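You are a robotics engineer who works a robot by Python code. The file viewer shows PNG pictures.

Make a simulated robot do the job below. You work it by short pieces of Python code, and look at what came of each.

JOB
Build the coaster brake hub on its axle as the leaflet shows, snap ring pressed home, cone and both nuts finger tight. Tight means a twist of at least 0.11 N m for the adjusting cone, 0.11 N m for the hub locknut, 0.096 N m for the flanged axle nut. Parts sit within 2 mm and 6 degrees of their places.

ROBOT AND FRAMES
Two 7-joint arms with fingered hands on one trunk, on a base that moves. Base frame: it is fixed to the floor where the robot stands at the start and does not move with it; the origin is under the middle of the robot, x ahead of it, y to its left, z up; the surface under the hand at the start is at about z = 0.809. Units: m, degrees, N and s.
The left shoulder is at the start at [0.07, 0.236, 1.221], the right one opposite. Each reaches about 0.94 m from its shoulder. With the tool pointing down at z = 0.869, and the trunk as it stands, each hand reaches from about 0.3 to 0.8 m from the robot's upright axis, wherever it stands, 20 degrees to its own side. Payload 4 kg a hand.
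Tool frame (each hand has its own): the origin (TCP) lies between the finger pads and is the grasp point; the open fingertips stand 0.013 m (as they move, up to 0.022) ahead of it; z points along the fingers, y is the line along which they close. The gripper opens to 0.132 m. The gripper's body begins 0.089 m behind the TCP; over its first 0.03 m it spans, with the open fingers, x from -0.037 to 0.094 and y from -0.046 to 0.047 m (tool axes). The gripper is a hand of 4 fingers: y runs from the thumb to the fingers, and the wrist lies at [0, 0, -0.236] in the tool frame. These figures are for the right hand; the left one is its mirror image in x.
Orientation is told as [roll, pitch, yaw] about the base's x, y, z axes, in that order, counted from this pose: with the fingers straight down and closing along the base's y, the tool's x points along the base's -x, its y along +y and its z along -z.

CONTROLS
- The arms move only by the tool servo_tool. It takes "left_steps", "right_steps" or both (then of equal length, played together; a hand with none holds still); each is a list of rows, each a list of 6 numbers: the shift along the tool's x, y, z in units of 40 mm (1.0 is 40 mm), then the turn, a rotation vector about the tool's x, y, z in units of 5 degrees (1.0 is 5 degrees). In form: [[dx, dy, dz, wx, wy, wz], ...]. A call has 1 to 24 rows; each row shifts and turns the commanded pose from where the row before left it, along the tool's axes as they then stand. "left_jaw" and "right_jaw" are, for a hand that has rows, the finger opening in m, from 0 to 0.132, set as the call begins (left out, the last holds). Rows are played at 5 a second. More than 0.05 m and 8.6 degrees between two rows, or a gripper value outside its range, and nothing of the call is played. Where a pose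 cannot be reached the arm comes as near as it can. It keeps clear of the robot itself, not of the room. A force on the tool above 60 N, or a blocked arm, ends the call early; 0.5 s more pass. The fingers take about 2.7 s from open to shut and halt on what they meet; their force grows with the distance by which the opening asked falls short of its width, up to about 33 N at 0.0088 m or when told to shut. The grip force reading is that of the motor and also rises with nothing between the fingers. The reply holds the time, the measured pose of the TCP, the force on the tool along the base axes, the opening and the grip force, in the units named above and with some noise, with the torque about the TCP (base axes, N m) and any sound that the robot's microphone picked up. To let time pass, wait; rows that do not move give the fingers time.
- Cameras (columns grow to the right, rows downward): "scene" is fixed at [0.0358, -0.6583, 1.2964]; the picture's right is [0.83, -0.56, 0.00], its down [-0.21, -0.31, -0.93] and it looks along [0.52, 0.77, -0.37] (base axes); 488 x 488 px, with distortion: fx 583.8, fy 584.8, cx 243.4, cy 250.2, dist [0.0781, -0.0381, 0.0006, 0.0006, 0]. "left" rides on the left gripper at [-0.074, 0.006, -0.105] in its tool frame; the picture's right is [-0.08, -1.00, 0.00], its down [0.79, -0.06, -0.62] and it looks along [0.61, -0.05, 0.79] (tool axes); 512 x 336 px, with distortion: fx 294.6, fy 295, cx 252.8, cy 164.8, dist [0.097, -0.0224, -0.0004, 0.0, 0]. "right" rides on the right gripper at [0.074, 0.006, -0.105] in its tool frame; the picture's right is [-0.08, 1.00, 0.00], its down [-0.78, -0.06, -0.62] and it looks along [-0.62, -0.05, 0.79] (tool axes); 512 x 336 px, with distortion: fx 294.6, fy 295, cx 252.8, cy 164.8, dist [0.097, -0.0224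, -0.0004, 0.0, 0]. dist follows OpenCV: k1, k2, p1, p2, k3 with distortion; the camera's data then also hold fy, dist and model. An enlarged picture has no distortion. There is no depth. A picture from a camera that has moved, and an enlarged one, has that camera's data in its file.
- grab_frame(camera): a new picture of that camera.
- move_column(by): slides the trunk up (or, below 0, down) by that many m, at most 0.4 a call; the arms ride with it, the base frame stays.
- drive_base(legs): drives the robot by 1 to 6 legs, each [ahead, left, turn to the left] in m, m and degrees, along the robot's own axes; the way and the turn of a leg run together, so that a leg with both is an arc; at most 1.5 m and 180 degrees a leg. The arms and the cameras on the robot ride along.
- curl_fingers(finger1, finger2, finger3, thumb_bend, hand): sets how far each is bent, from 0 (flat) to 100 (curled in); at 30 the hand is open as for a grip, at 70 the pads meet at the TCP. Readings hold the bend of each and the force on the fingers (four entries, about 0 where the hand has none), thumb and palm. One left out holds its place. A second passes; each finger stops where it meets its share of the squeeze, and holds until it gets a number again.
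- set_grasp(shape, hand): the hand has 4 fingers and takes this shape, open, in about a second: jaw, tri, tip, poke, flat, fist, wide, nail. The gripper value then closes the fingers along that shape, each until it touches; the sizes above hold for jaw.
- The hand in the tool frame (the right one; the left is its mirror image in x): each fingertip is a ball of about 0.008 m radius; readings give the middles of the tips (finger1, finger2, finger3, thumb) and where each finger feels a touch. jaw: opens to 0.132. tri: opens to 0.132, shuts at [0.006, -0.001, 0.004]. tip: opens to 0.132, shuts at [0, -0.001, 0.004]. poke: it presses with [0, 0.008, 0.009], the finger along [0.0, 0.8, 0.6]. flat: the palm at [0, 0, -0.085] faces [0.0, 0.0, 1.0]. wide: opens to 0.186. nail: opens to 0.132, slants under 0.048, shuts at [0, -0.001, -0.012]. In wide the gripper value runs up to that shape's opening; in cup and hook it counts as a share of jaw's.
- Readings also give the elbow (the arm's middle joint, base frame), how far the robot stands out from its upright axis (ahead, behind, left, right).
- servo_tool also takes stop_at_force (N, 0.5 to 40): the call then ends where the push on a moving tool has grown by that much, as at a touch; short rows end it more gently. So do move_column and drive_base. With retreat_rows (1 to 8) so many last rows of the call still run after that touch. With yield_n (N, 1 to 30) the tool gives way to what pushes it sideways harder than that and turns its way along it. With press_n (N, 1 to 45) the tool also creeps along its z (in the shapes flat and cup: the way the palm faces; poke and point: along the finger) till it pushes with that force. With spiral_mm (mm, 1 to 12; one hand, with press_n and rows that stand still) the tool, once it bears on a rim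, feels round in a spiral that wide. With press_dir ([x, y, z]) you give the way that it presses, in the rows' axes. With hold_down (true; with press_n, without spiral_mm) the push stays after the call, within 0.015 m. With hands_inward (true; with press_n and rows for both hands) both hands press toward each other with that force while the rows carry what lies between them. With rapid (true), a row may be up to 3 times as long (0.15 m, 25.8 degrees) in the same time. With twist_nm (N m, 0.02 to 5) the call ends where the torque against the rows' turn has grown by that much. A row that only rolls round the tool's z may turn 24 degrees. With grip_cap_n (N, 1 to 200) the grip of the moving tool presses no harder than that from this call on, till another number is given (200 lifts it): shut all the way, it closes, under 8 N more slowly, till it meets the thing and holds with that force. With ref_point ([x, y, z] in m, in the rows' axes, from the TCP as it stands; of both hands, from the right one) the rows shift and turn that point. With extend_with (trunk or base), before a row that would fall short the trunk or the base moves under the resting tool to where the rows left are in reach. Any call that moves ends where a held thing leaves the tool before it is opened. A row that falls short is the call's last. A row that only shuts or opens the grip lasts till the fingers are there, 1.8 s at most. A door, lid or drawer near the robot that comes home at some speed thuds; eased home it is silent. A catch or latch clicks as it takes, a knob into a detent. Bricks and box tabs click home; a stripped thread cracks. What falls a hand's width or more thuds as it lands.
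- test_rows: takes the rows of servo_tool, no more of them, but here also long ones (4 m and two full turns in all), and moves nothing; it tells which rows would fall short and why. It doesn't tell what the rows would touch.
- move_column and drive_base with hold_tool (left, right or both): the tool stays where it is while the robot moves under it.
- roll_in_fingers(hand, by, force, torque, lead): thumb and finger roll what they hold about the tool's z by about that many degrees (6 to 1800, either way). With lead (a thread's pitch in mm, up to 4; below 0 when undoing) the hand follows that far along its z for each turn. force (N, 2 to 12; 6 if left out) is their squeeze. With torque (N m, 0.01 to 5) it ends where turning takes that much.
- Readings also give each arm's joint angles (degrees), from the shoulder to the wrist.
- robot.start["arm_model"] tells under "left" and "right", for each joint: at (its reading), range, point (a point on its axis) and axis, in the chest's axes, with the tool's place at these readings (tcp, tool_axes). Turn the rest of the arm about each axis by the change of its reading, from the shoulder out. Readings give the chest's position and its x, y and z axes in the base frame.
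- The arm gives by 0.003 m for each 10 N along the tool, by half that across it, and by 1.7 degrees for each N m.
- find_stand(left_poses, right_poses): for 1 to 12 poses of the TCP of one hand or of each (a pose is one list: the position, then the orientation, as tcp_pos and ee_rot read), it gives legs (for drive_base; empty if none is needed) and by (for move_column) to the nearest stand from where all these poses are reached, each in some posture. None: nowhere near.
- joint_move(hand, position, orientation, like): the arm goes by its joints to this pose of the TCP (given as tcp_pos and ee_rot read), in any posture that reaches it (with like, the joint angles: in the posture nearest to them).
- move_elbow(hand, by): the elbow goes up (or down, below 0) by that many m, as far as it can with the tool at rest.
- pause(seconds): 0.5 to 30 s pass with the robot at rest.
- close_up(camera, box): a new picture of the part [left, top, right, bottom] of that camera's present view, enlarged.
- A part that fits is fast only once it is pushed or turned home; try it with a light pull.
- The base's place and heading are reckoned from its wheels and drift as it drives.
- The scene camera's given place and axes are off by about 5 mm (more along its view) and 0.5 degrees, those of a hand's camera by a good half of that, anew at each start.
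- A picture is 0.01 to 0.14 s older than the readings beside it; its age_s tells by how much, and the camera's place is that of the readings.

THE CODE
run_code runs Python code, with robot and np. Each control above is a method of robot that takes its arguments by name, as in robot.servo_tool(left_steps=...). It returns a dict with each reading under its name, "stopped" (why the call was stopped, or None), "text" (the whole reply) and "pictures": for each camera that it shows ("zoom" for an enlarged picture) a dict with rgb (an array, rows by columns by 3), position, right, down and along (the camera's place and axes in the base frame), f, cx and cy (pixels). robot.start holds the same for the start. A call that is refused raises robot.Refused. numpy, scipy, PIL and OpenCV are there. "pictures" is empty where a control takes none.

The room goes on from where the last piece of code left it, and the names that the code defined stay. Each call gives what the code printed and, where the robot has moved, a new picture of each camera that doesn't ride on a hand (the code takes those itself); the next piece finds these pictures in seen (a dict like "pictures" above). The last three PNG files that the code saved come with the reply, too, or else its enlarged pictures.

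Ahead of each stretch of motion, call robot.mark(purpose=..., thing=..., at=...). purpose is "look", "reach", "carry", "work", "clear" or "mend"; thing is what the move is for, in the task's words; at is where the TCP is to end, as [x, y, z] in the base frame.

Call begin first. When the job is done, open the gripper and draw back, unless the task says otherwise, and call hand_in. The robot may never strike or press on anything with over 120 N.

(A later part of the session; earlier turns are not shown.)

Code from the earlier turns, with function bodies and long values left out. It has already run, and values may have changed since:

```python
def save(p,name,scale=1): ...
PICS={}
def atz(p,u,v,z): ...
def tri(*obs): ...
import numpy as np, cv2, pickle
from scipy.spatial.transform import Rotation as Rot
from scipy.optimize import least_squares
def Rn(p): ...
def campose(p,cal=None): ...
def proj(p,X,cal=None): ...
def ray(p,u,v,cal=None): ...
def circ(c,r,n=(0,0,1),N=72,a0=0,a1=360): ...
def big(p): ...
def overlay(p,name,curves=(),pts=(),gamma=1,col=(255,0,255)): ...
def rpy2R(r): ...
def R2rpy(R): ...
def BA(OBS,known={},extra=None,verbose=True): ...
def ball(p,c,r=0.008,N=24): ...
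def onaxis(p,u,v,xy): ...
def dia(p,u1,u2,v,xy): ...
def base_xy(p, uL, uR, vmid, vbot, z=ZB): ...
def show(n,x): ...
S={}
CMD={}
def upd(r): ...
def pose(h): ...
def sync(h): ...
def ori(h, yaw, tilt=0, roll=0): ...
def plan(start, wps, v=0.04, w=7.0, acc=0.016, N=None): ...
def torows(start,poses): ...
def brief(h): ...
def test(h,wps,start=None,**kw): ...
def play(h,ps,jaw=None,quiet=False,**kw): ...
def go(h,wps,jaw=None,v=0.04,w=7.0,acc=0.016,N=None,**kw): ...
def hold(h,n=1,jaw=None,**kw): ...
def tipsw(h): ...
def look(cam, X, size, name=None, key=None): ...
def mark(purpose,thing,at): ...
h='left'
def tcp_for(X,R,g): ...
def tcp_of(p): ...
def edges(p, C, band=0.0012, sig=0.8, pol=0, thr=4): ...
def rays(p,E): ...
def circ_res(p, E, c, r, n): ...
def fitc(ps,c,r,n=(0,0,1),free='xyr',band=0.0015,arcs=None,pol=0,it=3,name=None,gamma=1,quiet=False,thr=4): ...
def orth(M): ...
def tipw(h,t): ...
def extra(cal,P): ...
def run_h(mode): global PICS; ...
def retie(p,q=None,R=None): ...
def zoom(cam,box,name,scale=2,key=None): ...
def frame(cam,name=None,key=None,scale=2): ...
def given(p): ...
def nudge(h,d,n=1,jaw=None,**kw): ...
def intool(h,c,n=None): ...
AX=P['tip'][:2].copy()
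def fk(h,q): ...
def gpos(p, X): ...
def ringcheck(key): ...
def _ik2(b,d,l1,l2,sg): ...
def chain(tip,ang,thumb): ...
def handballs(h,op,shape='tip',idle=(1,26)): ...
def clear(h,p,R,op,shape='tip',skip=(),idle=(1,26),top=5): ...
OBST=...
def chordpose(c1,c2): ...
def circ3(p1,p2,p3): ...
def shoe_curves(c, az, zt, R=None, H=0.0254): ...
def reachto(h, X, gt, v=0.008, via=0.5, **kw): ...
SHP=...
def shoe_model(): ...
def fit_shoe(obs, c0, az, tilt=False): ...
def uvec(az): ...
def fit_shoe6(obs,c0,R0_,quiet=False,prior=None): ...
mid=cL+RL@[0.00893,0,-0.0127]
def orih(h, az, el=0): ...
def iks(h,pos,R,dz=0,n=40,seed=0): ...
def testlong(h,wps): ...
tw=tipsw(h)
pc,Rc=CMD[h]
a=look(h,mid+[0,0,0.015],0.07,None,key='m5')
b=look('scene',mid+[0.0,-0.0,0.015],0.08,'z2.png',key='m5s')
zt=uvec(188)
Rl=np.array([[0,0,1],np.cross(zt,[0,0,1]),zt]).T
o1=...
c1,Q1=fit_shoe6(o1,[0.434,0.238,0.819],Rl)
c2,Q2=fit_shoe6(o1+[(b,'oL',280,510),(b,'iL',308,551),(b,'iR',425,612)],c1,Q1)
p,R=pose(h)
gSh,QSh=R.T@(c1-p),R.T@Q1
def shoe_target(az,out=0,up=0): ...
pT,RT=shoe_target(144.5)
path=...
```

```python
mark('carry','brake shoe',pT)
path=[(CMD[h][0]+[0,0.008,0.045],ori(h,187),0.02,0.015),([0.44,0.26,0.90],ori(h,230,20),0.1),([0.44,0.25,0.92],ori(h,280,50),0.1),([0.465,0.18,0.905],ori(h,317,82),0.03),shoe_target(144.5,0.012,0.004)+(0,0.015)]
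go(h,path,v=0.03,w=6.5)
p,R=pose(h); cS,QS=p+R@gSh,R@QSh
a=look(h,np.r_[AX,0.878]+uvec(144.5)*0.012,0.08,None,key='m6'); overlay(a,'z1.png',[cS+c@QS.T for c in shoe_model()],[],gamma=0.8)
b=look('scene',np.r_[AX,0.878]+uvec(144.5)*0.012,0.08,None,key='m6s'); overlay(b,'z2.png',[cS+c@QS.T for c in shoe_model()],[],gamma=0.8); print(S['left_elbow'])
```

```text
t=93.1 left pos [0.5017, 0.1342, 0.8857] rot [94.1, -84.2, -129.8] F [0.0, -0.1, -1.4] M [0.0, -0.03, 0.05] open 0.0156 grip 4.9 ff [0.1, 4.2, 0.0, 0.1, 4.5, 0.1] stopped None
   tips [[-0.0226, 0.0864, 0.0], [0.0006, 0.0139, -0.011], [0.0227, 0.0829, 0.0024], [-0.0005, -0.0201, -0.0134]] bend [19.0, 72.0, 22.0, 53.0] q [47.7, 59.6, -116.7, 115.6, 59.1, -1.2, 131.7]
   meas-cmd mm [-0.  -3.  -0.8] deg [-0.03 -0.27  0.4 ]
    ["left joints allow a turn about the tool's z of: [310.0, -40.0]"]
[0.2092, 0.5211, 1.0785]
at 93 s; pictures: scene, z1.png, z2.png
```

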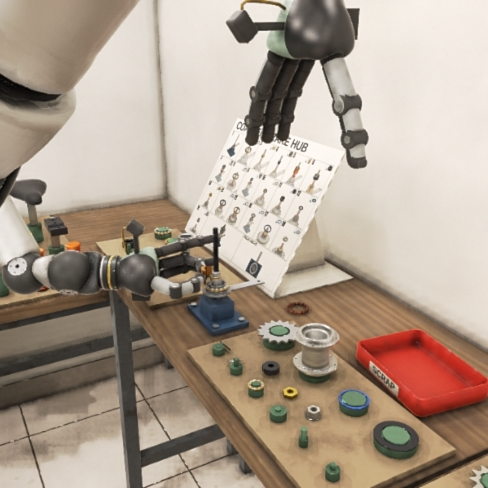

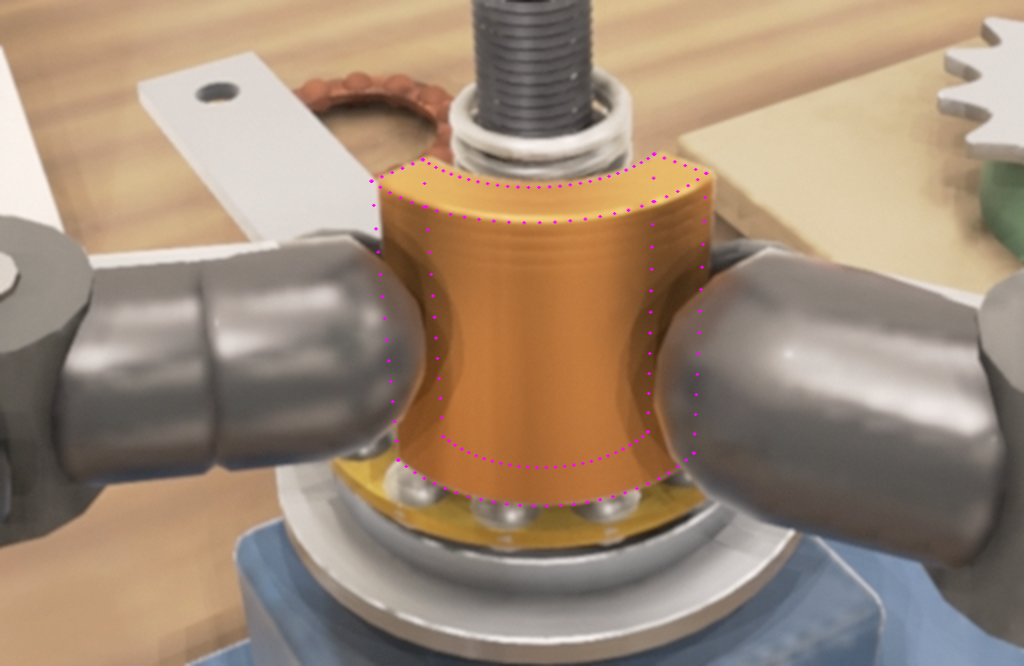

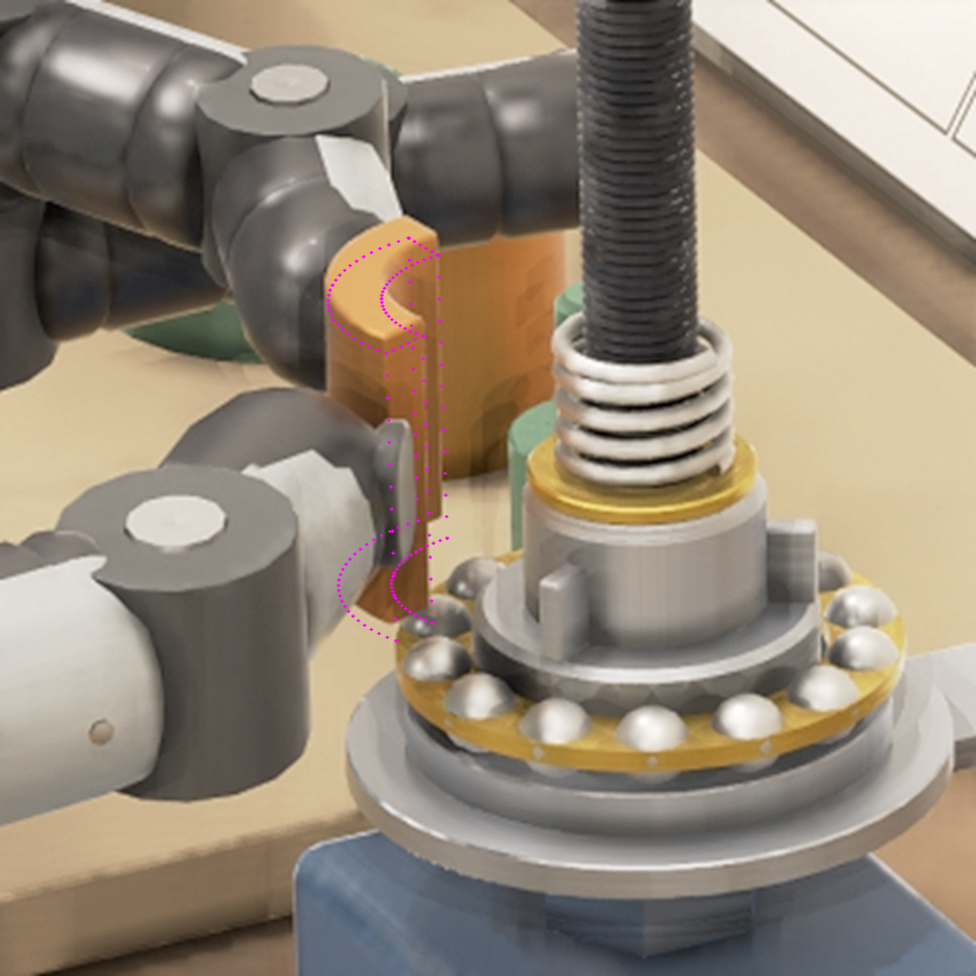

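```python
AX=np.array([0.5132,0.1267])
cd_s=fitc(b,np.r_[AX,0.8565],0.0249,free='zr',band=0.0006,arcs=[[(170,300)]],name='z2.png')
def solve_shoe(obs,c0,Q0,a,marks,quiet=False):
    # marks: (edge pixels in a, centre, radius) of known level circles, or (pixel, point)
    def up(x):
        a['dp']=np.r_[0,0,0,x[6:9]/1000]; return np.array(c0)+x[:3]/1000,Rot.from_rotvec(np.radians(x[3:6])).as_matrix()@Q0
    def f(x):
        c,R=up(x); r=[(proj(p,c+R@SHP[k])-[u,v])*np.linalg.norm(c-p['position'])/(p['f']*p['scale'])*1000 for p,k,u,v in obs]
        for m in marks:
            if len(m)==3: r.append(circ_res(a,m[0],m[1],m[2],(0,0,1))*1000*np.sqrt(6/len(m[0])))
            else: r.append((proj(a,m[1])-m[0])*np.linalg.norm(m[1]-a['position'])/(a['f']*a['scale'])*1000)
        r.append(x[6:9]*0.03); return np.concatenate(r)
    s=least_squares(f,np.zeros(9),loss='soft_l1',f_scale=0.2); c,R=up(s.x)
    print('centre',c,'az %.1f'%(np.degrees(np.arctan2(R[1,0],R[0,0]))%360),'top',R[:,2].round(3),'hand err',s.x[6:].round(1),'res',np.abs(s.fun).max().round(2))
    return c,R,s.x[6:]/1000
cd,_,_=fitc(a,atz(a,537,500,0.8565),0.0249,free='xy',band=0.002,arcs=[[(90,200)]],name='z1.png')
```

```text
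circle [0.5132 0.1267 0.8563] dia 49.65 n [0. 0. 1.] pts 40 inl 40 med 0.04
circle [0.5066 0.1313 0.8565] dia 49.80 n [0. 0. 1.] pts 11 inl 6 med 0.08
at 93 s; pictures: z2.png, z1.png
```

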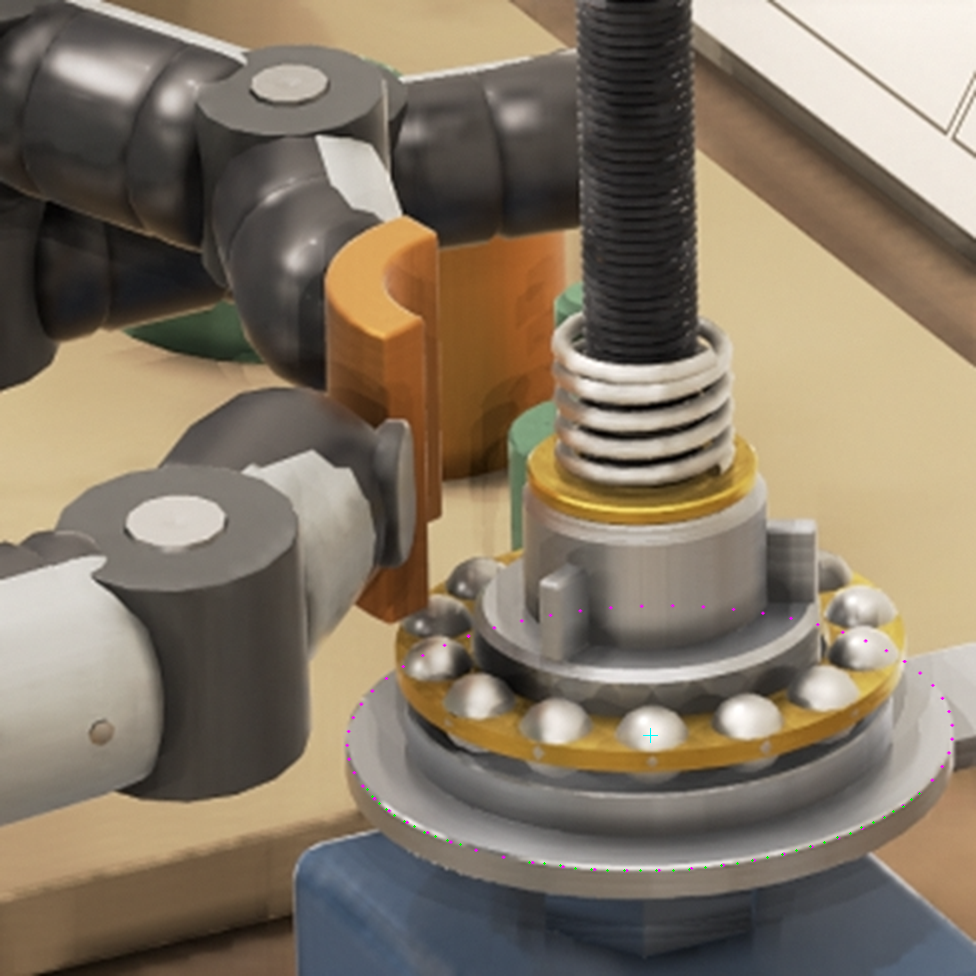

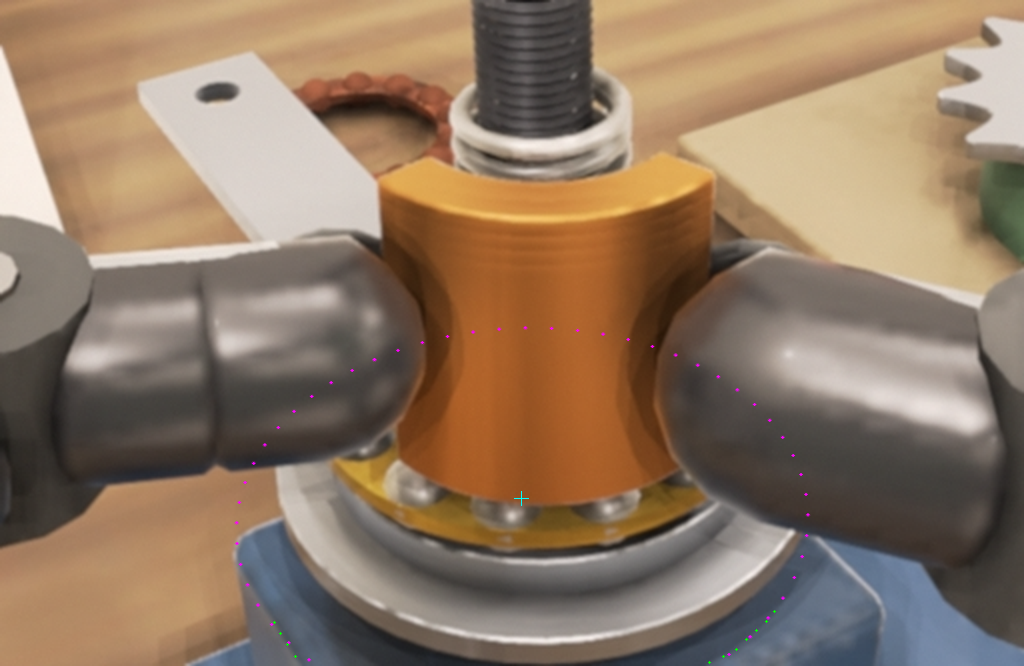

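```python
def circ_from_px(p,E,z,r):
    E=np.array(E,float); s=least_squares(lambda x:circ_res(p,E,np.r_[AX+x/1000,z],r,(0,0,1))*1000,[0,0]); return np.r_[AX+s.x/1000,z]
c0=circ_from_px(a,[(278,483),(320,562),(400,612),(545,641),(700,604)],0.8563,0.0248)
cd,_,_=fitc(a,c0,0.0248,free='xy',band=0.0005,arcs=[[(70,200)]],name='z1.png')
E=edges(a,circ(cd,0.0248,N=40,a0=70,a1=200),0.0003)[0]
ob=[(a,'oR',379,185),(a,'iR',428,160),(a,'iL',660,152),(a,'oL',712,175),(a,'om',545,221),(a,'omb',548,505),(a,'oRb',400,458),
    (b,'oL',385,338),(b,'iL',424,319),(b,'iR',437,236),(b,'oR',404,216),(b,'oLb',390,624),(b,'iLb',428,607),(b,'iRb',442,517)]
cS,QS,e=solve_shoe(ob,cS,QS,a,[(E,np.r_[AX,0.8563],0.0248)])
overlay(a,'z1.png',[cS+c@QS.T for c in shoe_model()]+[circ(np.r_[AX,0.8563],0.0248),circ(np.r_[AX,0.895],0.0047),circ(np.r_[AX,0.9],0.0047)]);
lug=[np.r_[AX,0]+uvec(az)*0.0141+uvec(az+90)*s_*0.0011+[0,0,z] for az in (204.5,324.5) for s_ in (-1,1) for z in (0.868,0.8752)]
overlay(b,'z2.png',[cS+c@QS.T for c in shoe_model()]+[circ(np.r_[AX,0.868],0.0131)],lug);
```

```text
circle [0.5118 0.1249 0.8563] dia 49.60 n [0. 0. 1.] pts 44 inl 44 med 0.05
centre [0.5041 0.1324 0.8974] az 145.3 top [-0.003 -0.017  1.   ] hand err [0.4 2.4 1.3] res 0.4
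at 93 s; pictures: z1.png, z2.png
```

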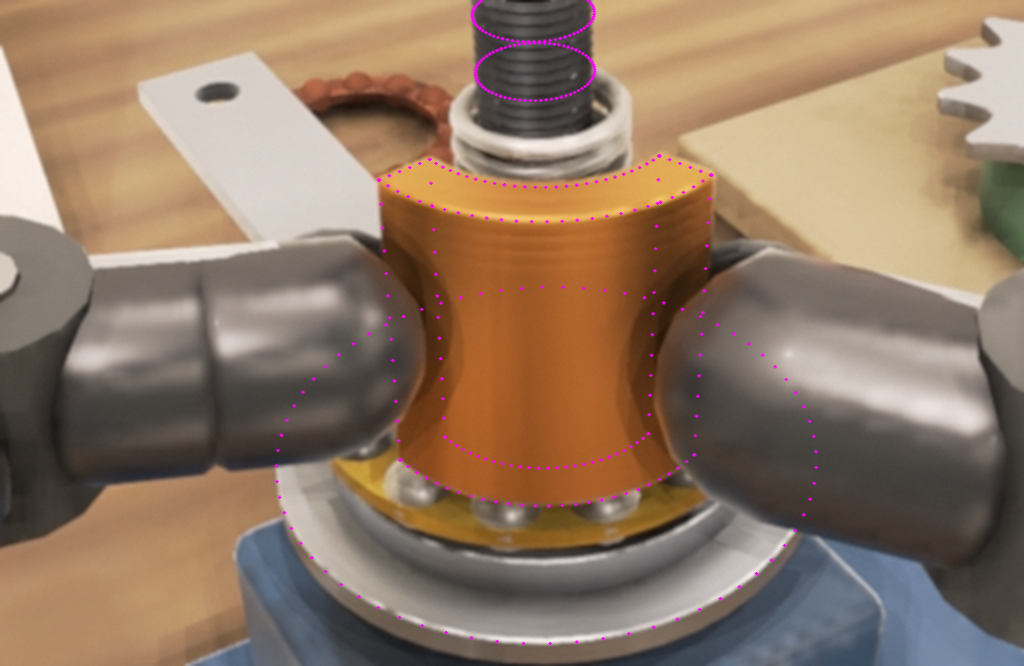

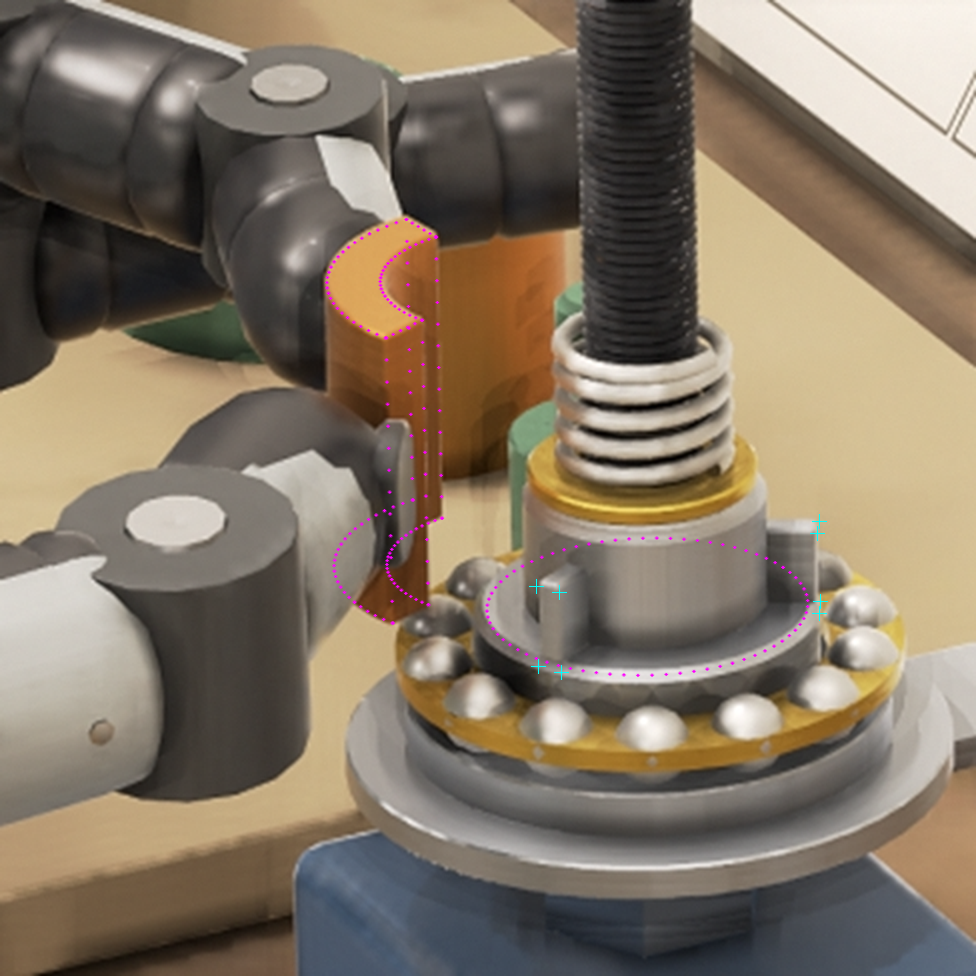

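```python
ZL=0.8686
bot=cS-0.0254*QS[:,2]; d=np.r_[AX,ZL+0.0012]+uvec(144.5)*0.0004-bot; print(d*1000)
pc,Rc=CMD[h]; Rf=Rot.from_rotvec(np.cross(QS[:,2],[0,0,1])*0.7).as_matrix()@Rot.from_euler('z',-0.6,degrees=True).as_matrix()
pb=pc+Rc@(gSh-0.0254*QSh[:,2]); Rn_=Rf@Rc; pn=pb+d-Rn_@(gSh-0.0254*QSh[:,2])
go(h,[(pc+(pn-pc)*[0.4,0.4,0.9],Rn_,0.003),(pn,Rn_)],v=0.003,stop_at_force=2.5)
p,R=pose(h)
a=look(h,np.r_[AX,0.876]+uvec(144.5)*0.01,0.075,'z1.png',key='m7')
b=look('scene',np.r_[AX,0.88]+uvec(144.5)*0.005,0.06,'z2.png',key='m7s')
```

```text
[ 8.7409 -5.9447 -2.1714]
t=94.2 left pos [0.5111, 0.1306, 0.8836] rot [94.9, -84.9, -131.3] F [-0.5, 1.1, 1.0] M [-0.03, 0.0, 0.02] open 0.0156 grip 5.4 ff [0.0, 4.2, 0.0, 0.0, 4.6, 0.0] stopped None
   tips [[-0.0226, 0.0864, 0.0], [0.0006, 0.0139, -0.011], [0.0227, 0.0829, 0.0024], [-0.0005, -0.0201, -0.0134]] bend [19.0, 72.0, 22.0, 53.0] q [48.2, 58.6, -116.0, 114.0, 57.7, -1.1, 133.6]
   meas-cmd mm [ 0.6 -0.9 -0.7] deg [0.09 0.01 0.3 ]
    ["left joints allow a turn about the tool's z of: [310.0, -40.0]"]
at 94 s; pictures: scene, z1.png, z2.png
```

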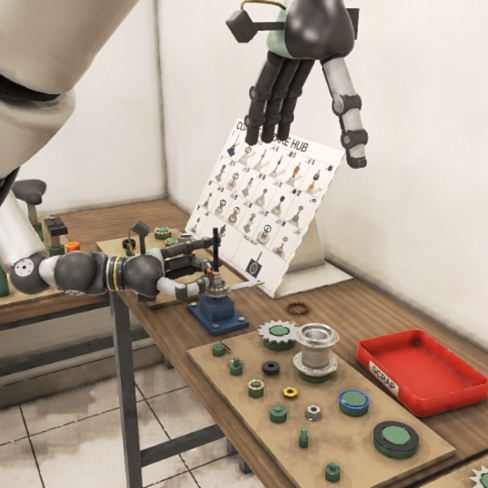

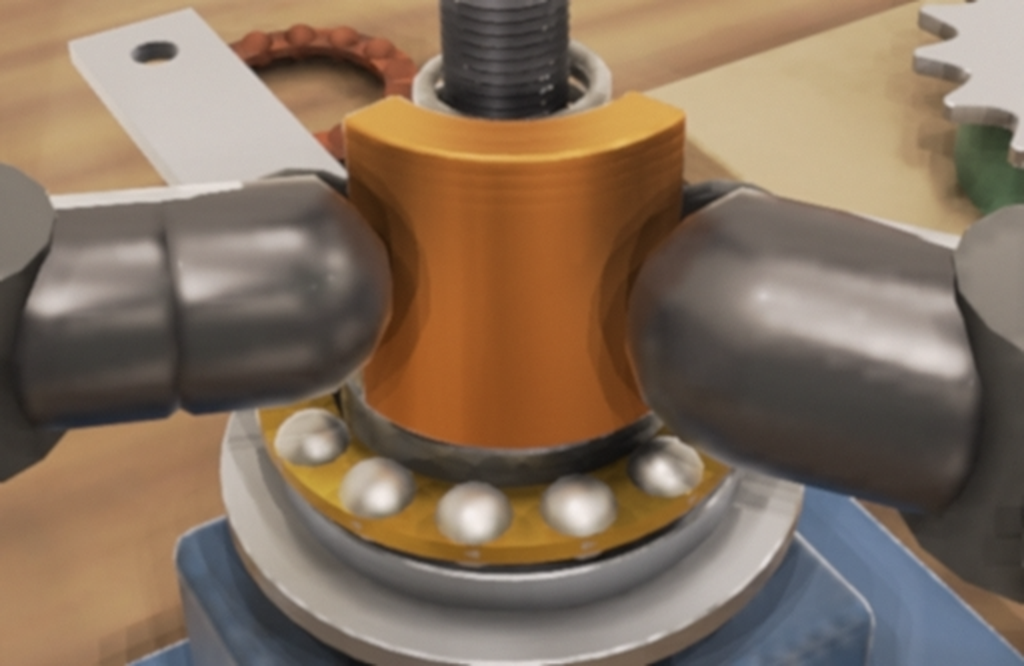

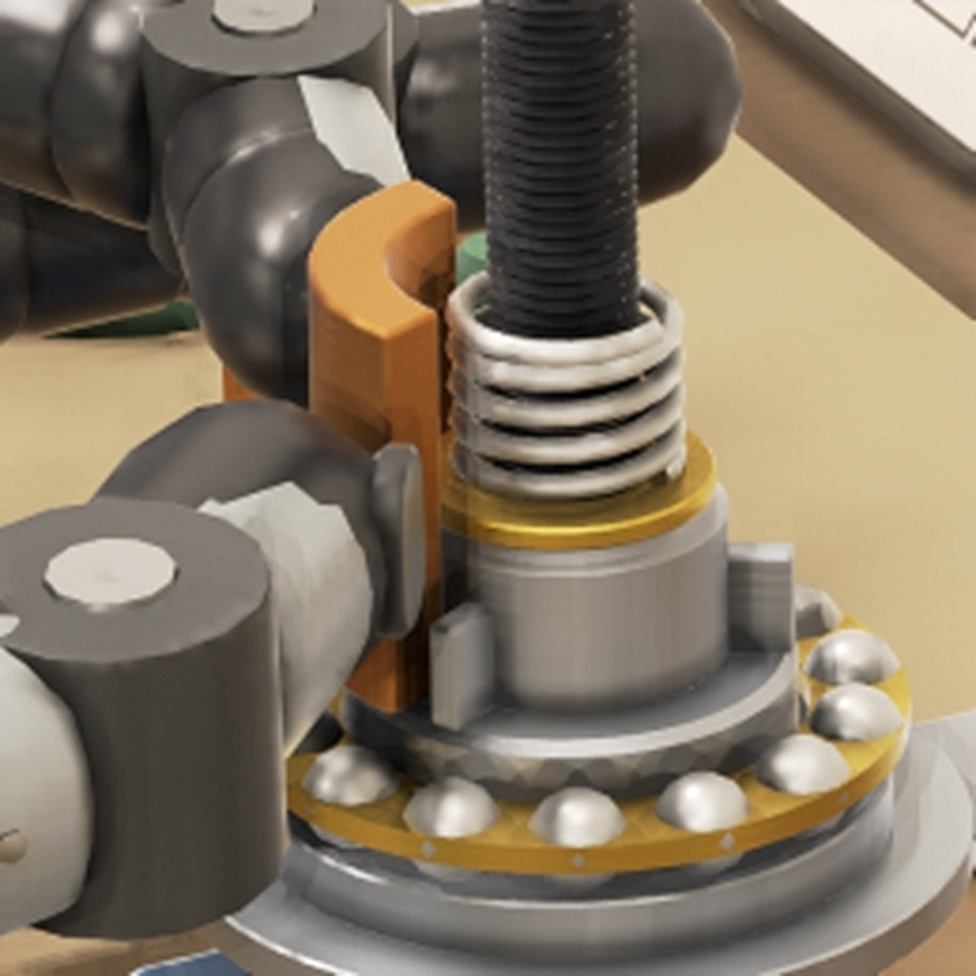

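```python
def disc_marks(a,az0,az1,init=None):
    c0=np.r_[AX,0.8563] if init is None else circ_from_px(a,init,0.8563,0.0248)
    cd,_,_=fitc(a,c0,0.0248,free='xy',band=0.0005,arcs=[[(az0,az1)]])
    return (edges(a,circ(cd,0.0248,N=40,a0=az0,a1=az1),0.0003)[0],np.r_[AX,0.8563],0.0248)
m=disc_marks(a,70,200,[(221,470),(262,562),(350,632),(480,663),(700,620)])
ob=[(a,'oR',345,122),(a,'iR',392,96),(a,'iL',633,91),(a,'oL',685,112),(a,'om',515,161),(a,'omb',520,447),(a,'oRb',366,400),
    (b,'oL',385,339),(b,'iL',434,311),(b,'iR',454,203),(b,'oR',413,180),(b,'oLb',390,715)]
cS,QS,e=solve_shoe(ob,np.r_[AX,0.895],QS,a,[m])
bot=cS-0.0254*QS[:,2]; d=np.r_[AX,ZL]-bot; print('to go',d*1000,'radial',-d@uvec(144.5)*1000,'tangential',-d@uvec(234.5)*1000)
```

```text
circle [0.5134 0.1267 0.8563] dia 49.60 n [0. 0. 1.] pts 36 inl 36 med 0.04
centre [0.512  0.127  0.8952] az 144.5 top [-0.    -0.004  1.   ] hand err [-0.7  0.3  0.8] res 0.36
to go [ 1.1923 -0.4151 -1.1979] radial 1.211738399695574 tangential 0.3544677813601472
at 94 s; pictures: none, as the robot has not moved
```

```python
dd=d+uvec(144.5)*0.0003; pc,Rc=CMD[h]
play(h,[(pc+dd*[0.6,0.6,0.3],Rc),(pc+dd*[1,1,0.7],Rc),(pc+dd,Rc)],stop_at_force=2.5)
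mark('clear','brake shoe',pose(h)[0]+uvec(144.5)*0.04)
hold(h,2,jaw=0.024)
a=look(h,np.r_[AX,0.876]+uvec(144.5)*0.01,0.075,'z1.png',key='m8')
b=look('scene',np.r_[AX,0.88]+uvec(144.5)*0.005,0.06,None,key='m8s')
Q0=Rot.from_euler('z',144.5,degrees=True).as_matrix()
overlay(b,'z2.png',[np.r_[AX,ZL+0.0254]+c@Q0.T for c in shoe_model()]);
```

```text
t=95.1 left pos [0.5115, 0.1308, 0.8828] rot [95.2, -84.9, -131.7] F [-0.7, 0.3, 1.8] M [-0.01, 0.03, 0.0] open 0.0156 grip 5.0 ff [0.0, 4.4, 0.1, 0.0, 4.7, 0.0] stopped None
   tips [[-0.0226, 0.0864, 0.0], [0.0006, 0.0139, -0.011], [0.0227, 0.0829, 0.0024], [-0.0005, -0.0201, -0.0134]] bend [19.0, 72.0, 22.0, 53.0] q [48.1, 58.5, -115.9, 113.7, 57.7, -1.0, 133.8]
   meas-cmd mm [ 0.  -0.4 -0.3] deg [ 0.07 -0.01  0.2 ]
    ["left joints allow a turn about the tool's z of: [310.0, -40.0]"]
t=96.8 left pos [0.5113, 0.1318, 0.8828] rot [94.6, -84.8, -131.1] F [-0.4, -0.5, -0.9] M [-0.02, -0.03, -0.03] open 0.0247 grip 0.0 ff [0.1, 0.0, 0.1, 0.0, 0.0, 0.0] stopped None
   tips [[-0.0229, 0.1029, -0.0117], [0.0003, 0.0203, -0.0109], [0.0233, 0.1017, -0.0112], [0.0002, -0.0219, -0.0131]] bend [1.0, 68.0, 1.0, 51.0] q [48.1, 58.4, -115.9, 113.6, 57.7, -1.1, 133.8]
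   meas-cmd mm [-0.2  0.6 -0.3] deg [ 0.18 -0.03  0.2 ]
    ["left joints allow a turn about the tool's z of: [310.0, -40.0]"]
at 97 s; pictures: scene, z1.png, z2.png
```

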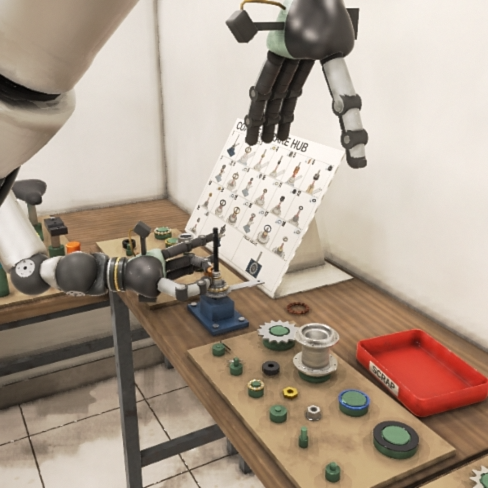

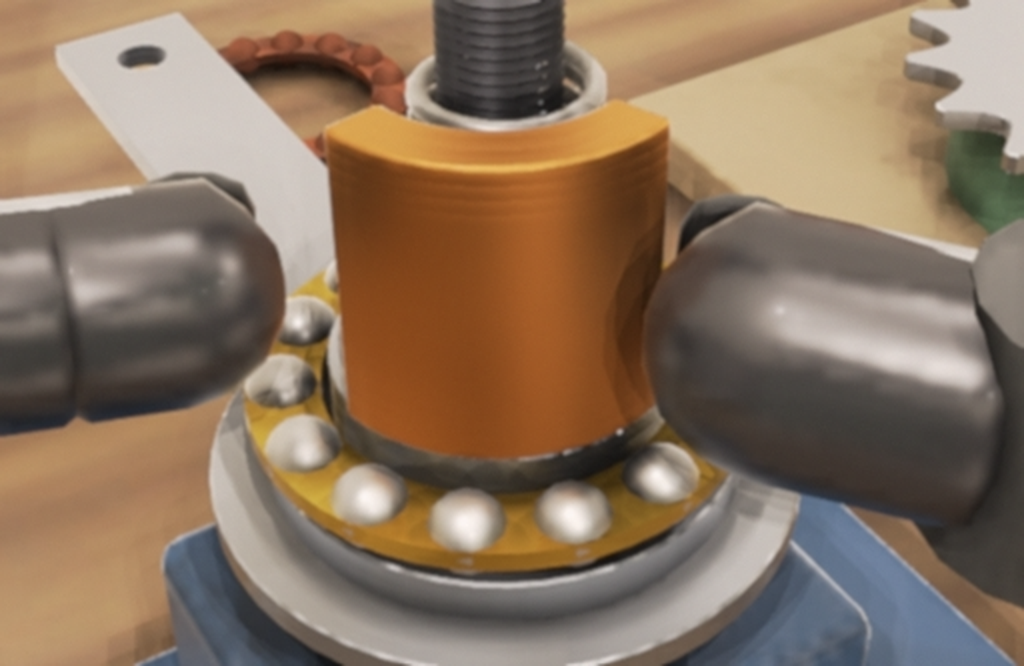

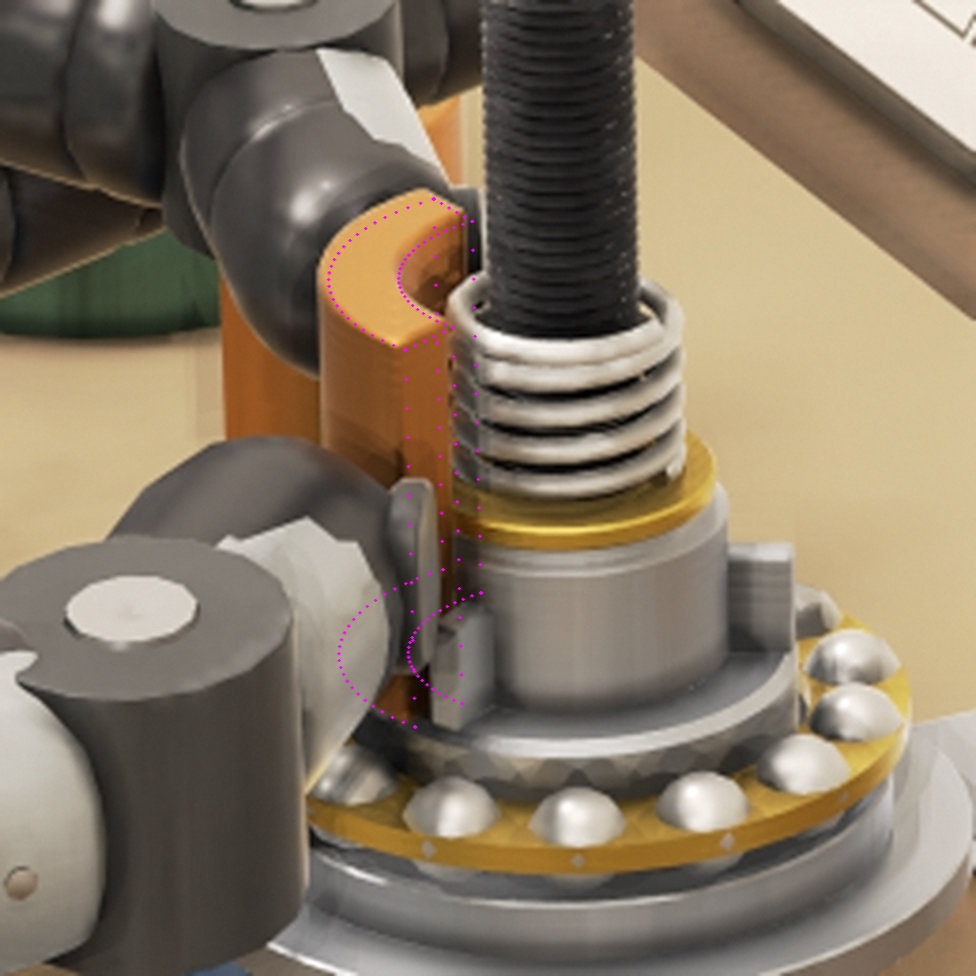

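```python
OBST['stack']=(AX[0],AX[1],0.0148,0.8942)
shB=[atz(PICS['lD'],u,v,0.8358) for u,v in ((564,179),(734,208))]; mB,yB=chordpose(*shB); print(shB,mB,yB)
gN=np.array([0,-0.0015,-0.0067])
RB=ori(h,yB+180)
print(clear(h,tcp_for(mB,RB,gN),RB,0.028,'nail',skip=('shB1','shB2','shB3')))
RP=ori(h,204.5); print(clear(h,tcp_for(np.r_[AX,0.8965]+uvec(24.5)*0.009,RP,gN),RP,0.024,'nail',skip=('stack',)))
pc,Rc=CMD[h]
path=[(pc+uvec(144.5)*0.03+uvec(234.5)*0.002+[0,0,0.002],Rc,0.015,0.012),([0.46,0.20,0.915],ori(h,312,78),0.05),([0.45,0.28,0.93],ori(h,270,45),0.1),([0.475,0.37,0.915],ori(h,205,10),0.1),(tcp_for(mB+[0,0,0.05],RB,gN),RB,0.02),(tcp_for(mB+[0,0,0.02],RB,gN),RB)]
testlong(h,[q[:2] for q in path])
for q,Q in plan(CMD[h],path)[::3]: print(q.round(3),clear(h,q,Q,0.028,'nail',idle=(1,5),top=3))
```

```text
[array([0.4906, 0.4097, 0.8358]), array([0.4886, 0.3864, 0.8358])] [0.4896 0.3981 0.8358] -4.896546457320994
[('wpeg', np.float64(6.3), 'idle26'), ('board', np.float64(6.6), 'idle26'), ('clpin', np.float64(9.9), 'th'), ('clpeg', np.float64(15.3), 'th'), ('clutch', np.float64(38.6), 'th')]
[('axle', np.float64(5.1), 'palm'), ('b1', np.float64(25.0), 'th'), ('disc', np.float64(35.0), 'th'), ('block9', np.float64(47.5), 'th'), ('block8', np.float64(47.6), 'th')]
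every row is in reach
left fingertips at the last pose, as now bent (base frame): [[0.458, 0.295, 0.861], [0.487, 0.376, 0.86], [0.504, 0.292, 0.861], [0.491, 0.418, 0.862]]
[0.503 0.136 0.884] [('stack', np.float64(9.2), 'th'), ('b1', np.float64(9.5), 'th'), ('disc', np.float64(16.2), 'th')]
[0.474 0.171 0.899] [('board', np.float64(42.9), 'box'), ('stack', np.float64(47.9), 'th'), ('b1', np.float64(50.2), 'th')]
[0.458 0.218 0.918] [('shC1', np.float64(69.8), 'idle5'), ('shC2', np.float64(75.8), 'idle5'), ('b1pin', np.float64(79.0), 'idle1')]
[0.454 0.249 0.924] [('shC1', np.float64(78.3), 'idle5'), ('shC2', np.float64(82.8), 'idle5'), ('b1pin', np.float64(83.3), 'idle5')]
[0.452 0.28  0.928] [('shC1', np.float64(84.2), 'idle5'), ('b1pin', np.float64(87.3), 'idle5'), ('shC2', np.float64(87.7), 'idle5')]
[0.458 0.307 0.925] [('shC1', np.float64(87.2), 'idle5'), ('shC2', np.float64(89.8), 'idle5'), ('shC3', np.float64(90.4), 'idle5')]
[0.465 0.333 0.921] [('shC1', np.float64(87.3), 'idle5'), ('shC2', np.float64(89.9), 'idle5'), ('shC3', np.float64(91.0), 'idle5')]
[0.472 0.358 0.916] [('shB1', np.float64(83.9), 'th'), ('shC1', np.float64(84.2), 'idle5'), ('shB2', np.float64(86.6), 'th')]
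[0.481 0.38  0.901] [('shB3', np.float64(67.5), 'th'), ('shB2', np.float64(68.1), 'th'), ('shB1', np.float64(68.4), 'th')]
[0.489 0.395 0.879] [('shB3', np.float64(45.9), 'th'), ('shB2', np.float64(48.2), 'th'), ('shB1', np.float64(48.2), 'f2')]
at 97 s; pictures: scene
```

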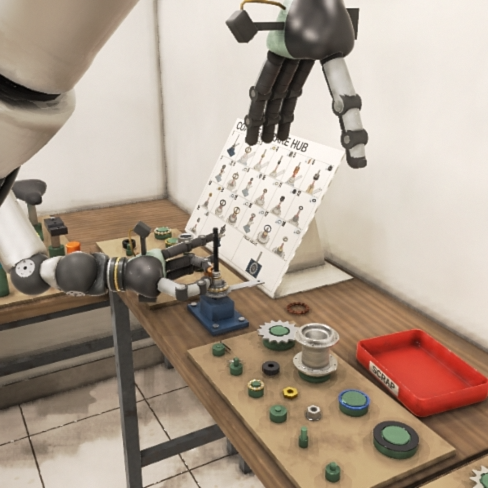

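```python
mark('reach','brake shoe',tcp_for(mB,RB,gN))
go(h,path,jaw=0.027,v=0.035,w=7.5)
tw=tipsw(h)
a=look(h,mB+[0,0,0.002],0.07,'z1.png',key='b1')
b=look('scene',mB+[0,0,0.005],0.08,'z2.png',key='b1s')
c=look('scene',np.r_[AX,0.88],0.06,None); overlay(c,'z3.png',[np.r_[AX,ZL+0.0254]+k@Q0.T for k in shoe_model()]);
```

```text
t=103.4 left pos [0.4908, 0.3938, 0.8502] rot [-0.2, 0.1, 175.5] F [0.4, -0.3, -0.5] M [-0.01, 0.03, 0.0] open 0.0276 grip 0.0 ff [0.0, 0.0, 0.1, 0.0, 0.1, 0.0] stopped None
   tips [[-0.0235, 0.1003, -0.0102], [0.0004, 0.0221, -0.0108], [0.0234, 0.1017, -0.0109], [0.0004, -0.0228, -0.0128]] bend [2.0, 67.0, 1.0, 50.0] q [106.1, 61.5, -123.3, 102.5, -69.7, 3.1, 34.7]
   meas-cmd mm [ 1.3 -2.8  1.1] deg [ 0.19 -0.12  0.4 ]
    ["left joints allow a turn about the tool's z of: [210.0, -140.0]"]
at 103 s; pictures: scene, z1.png, z2.png, z3.png
```

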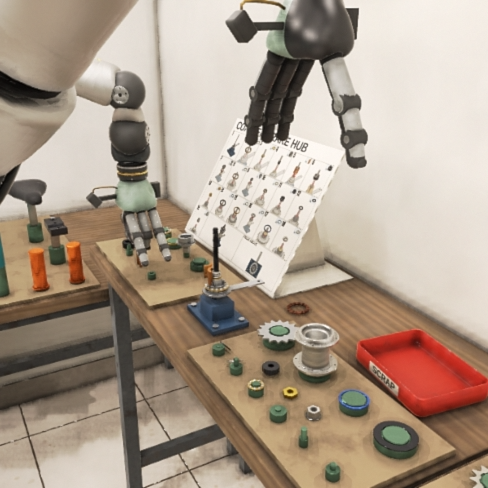

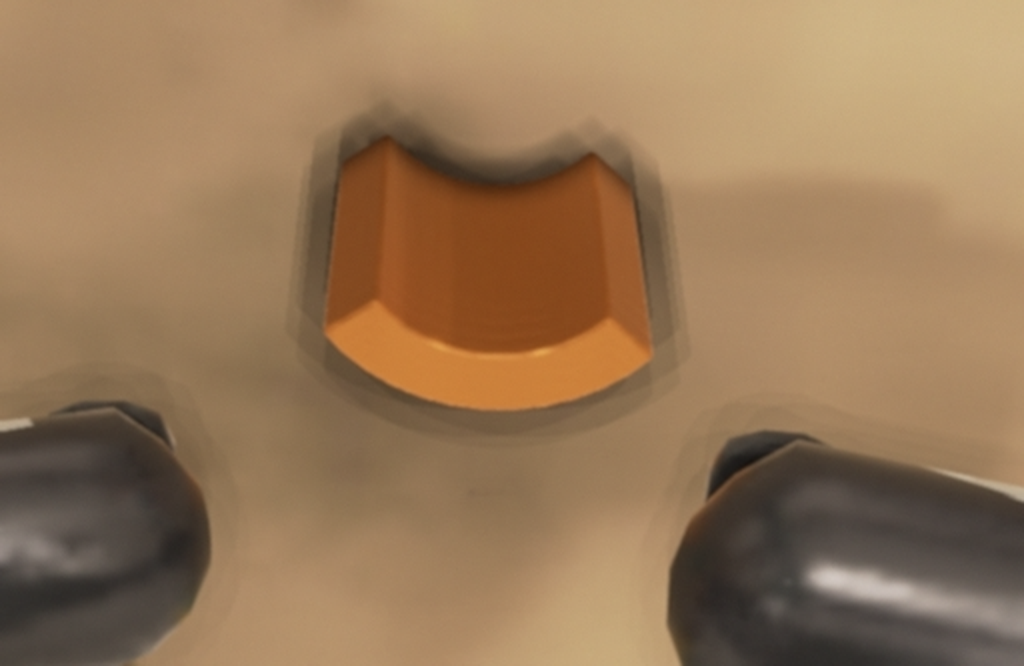

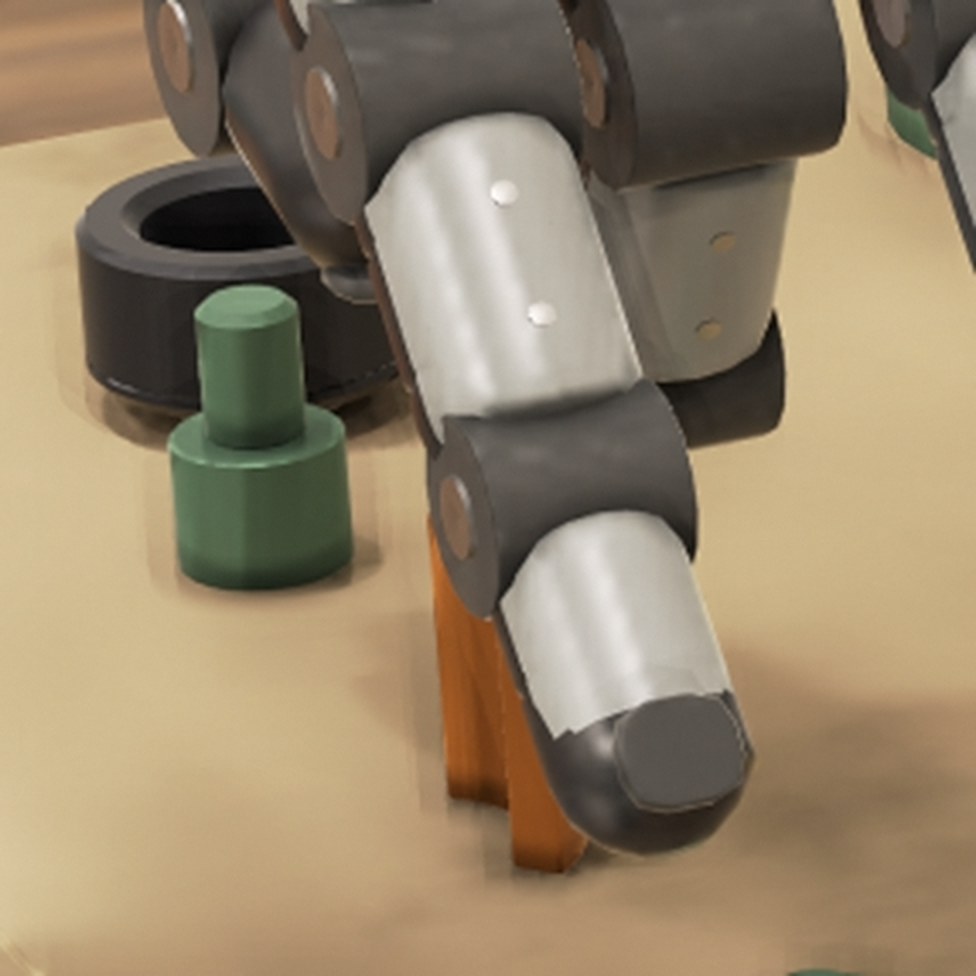

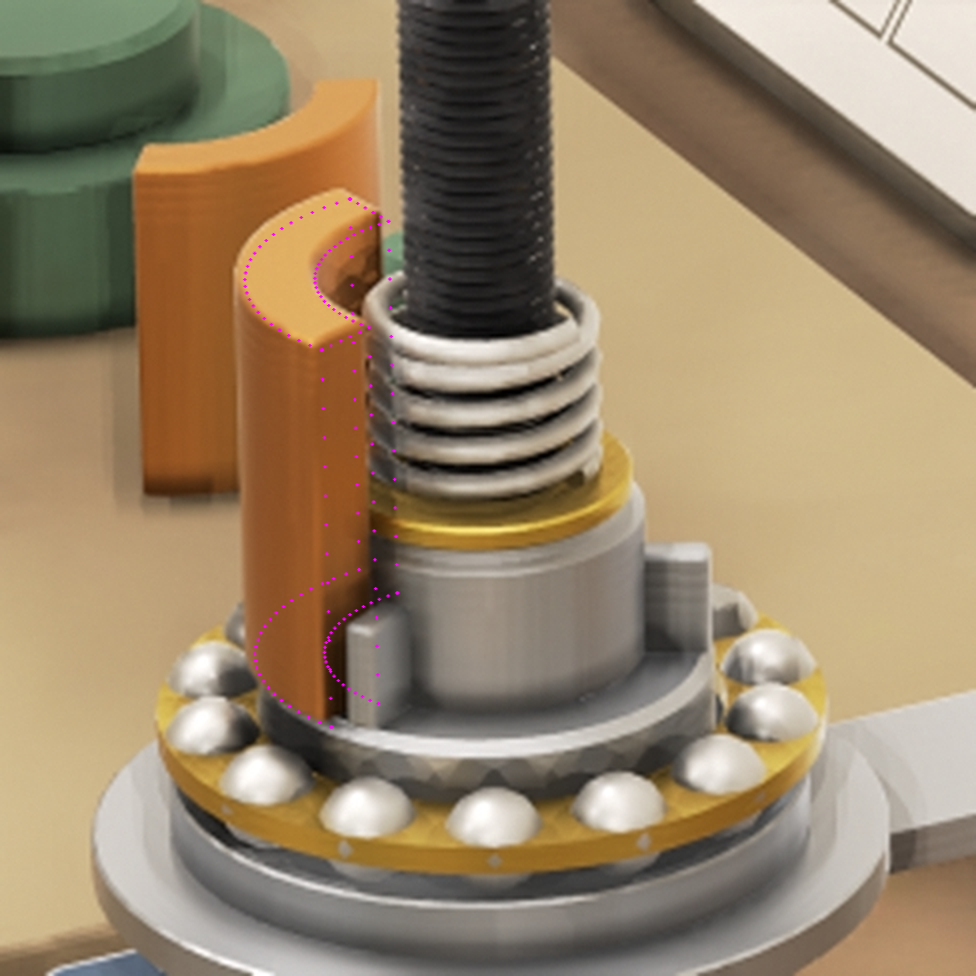

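```python
QB=Rot.from_euler('z',yB,degrees=True).as_matrix()
def fit_standing(a,ob,c0,az):
    Q=Rot.from_euler('z',az,degrees=True).as_matrix()
    c,Q=fit_shoe6([(a,)+o for o in ob],c0,Q,prior=np.array([0,0,0,1,1,0])); m=c+Q@[0.00893,0,0]
    print('az %.1f'%np.degrees(np.arctan2(Q[1,0],Q[0,0])),'chord mid',m,'in tool',intool(h,m)); return c,Q,m
c_,Q_,m_=fit_standing(a,[('oR',325,331),('iR',377,300),('iRb',388,137),('oRb',342,163),('oL',653,354),('iL',611,318),('iLb',594,153),('oLb',631,186),('om',497,409)],mB-QB@[0.009,0,0],yB)
```

```text
centre [0.4822 0.3973 0.8368] u [ 0.997 -0.081  0.003] top [-0.003  0.002  1.   ] res 0.77
az -4.6 chord mid [0.4911 0.3966 0.8368] in tool [ 0.0001 -0.0028  0.0134]
at 103 s; pictures: none, as the robot has not moved
```

```python
def toolpt(p,u,v,z):
    o,d=ray(p,u,v); q,R=p['tcp']; o=R.T@(o-q-(p['dp'][3:] if 'dp' in p else 0)); d=R.T@d; return o+d*(z-o[2])/d[2]
print(toolpt(a,178,455,-0.005),toolpt(a,705,500,-0.005))
reachto(h,m_,[-0.0005,-0.0003,-0.0075],v=0.006)
a=look(h,mB-[0,0,0.002],0.06,'z1.png',key='b2')
b=look('scene',mB,0.07,'z2.png',key='b2s')
```

```text
[-0.0019  0.0168 -0.005 ] [-0.001  -0.0159 -0.005 ]
shift mm [  0.8   2.5 -20.9]
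t=104.5 left pos [0.4899, 0.3985, 0.8277] rot [-0.2, 0.1, 175.5] F [0.2, 0.6, 0.5] M [0.0, 0.0, 0.04] open 0.0276 grip 0.1 ff [0.1, 0.0, 0.0, 0.0, 0.0, 0.0] stopped None
   tips [[-0.0235, 0.1003, -0.0102], [0.0004, 0.0221, -0.0108], [0.0234, 0.1017, -0.0109], [0.0004, -0.0228, -0.0128]] bend [2.0, 67.0, 1.0, 50.0] q [103.3, 61.1, -123.7, 100.8, -67.1, 1.9, 33.6]
   meas-cmd mm [-0.4 -0.6 -0.5] deg [ 0.19 -0.12  0.4 ]
    ["left joints allow a turn about the tool's z of: [210.0, -140.0]"]
at 105 s; pictures: scene, z1.png, z2.png
```

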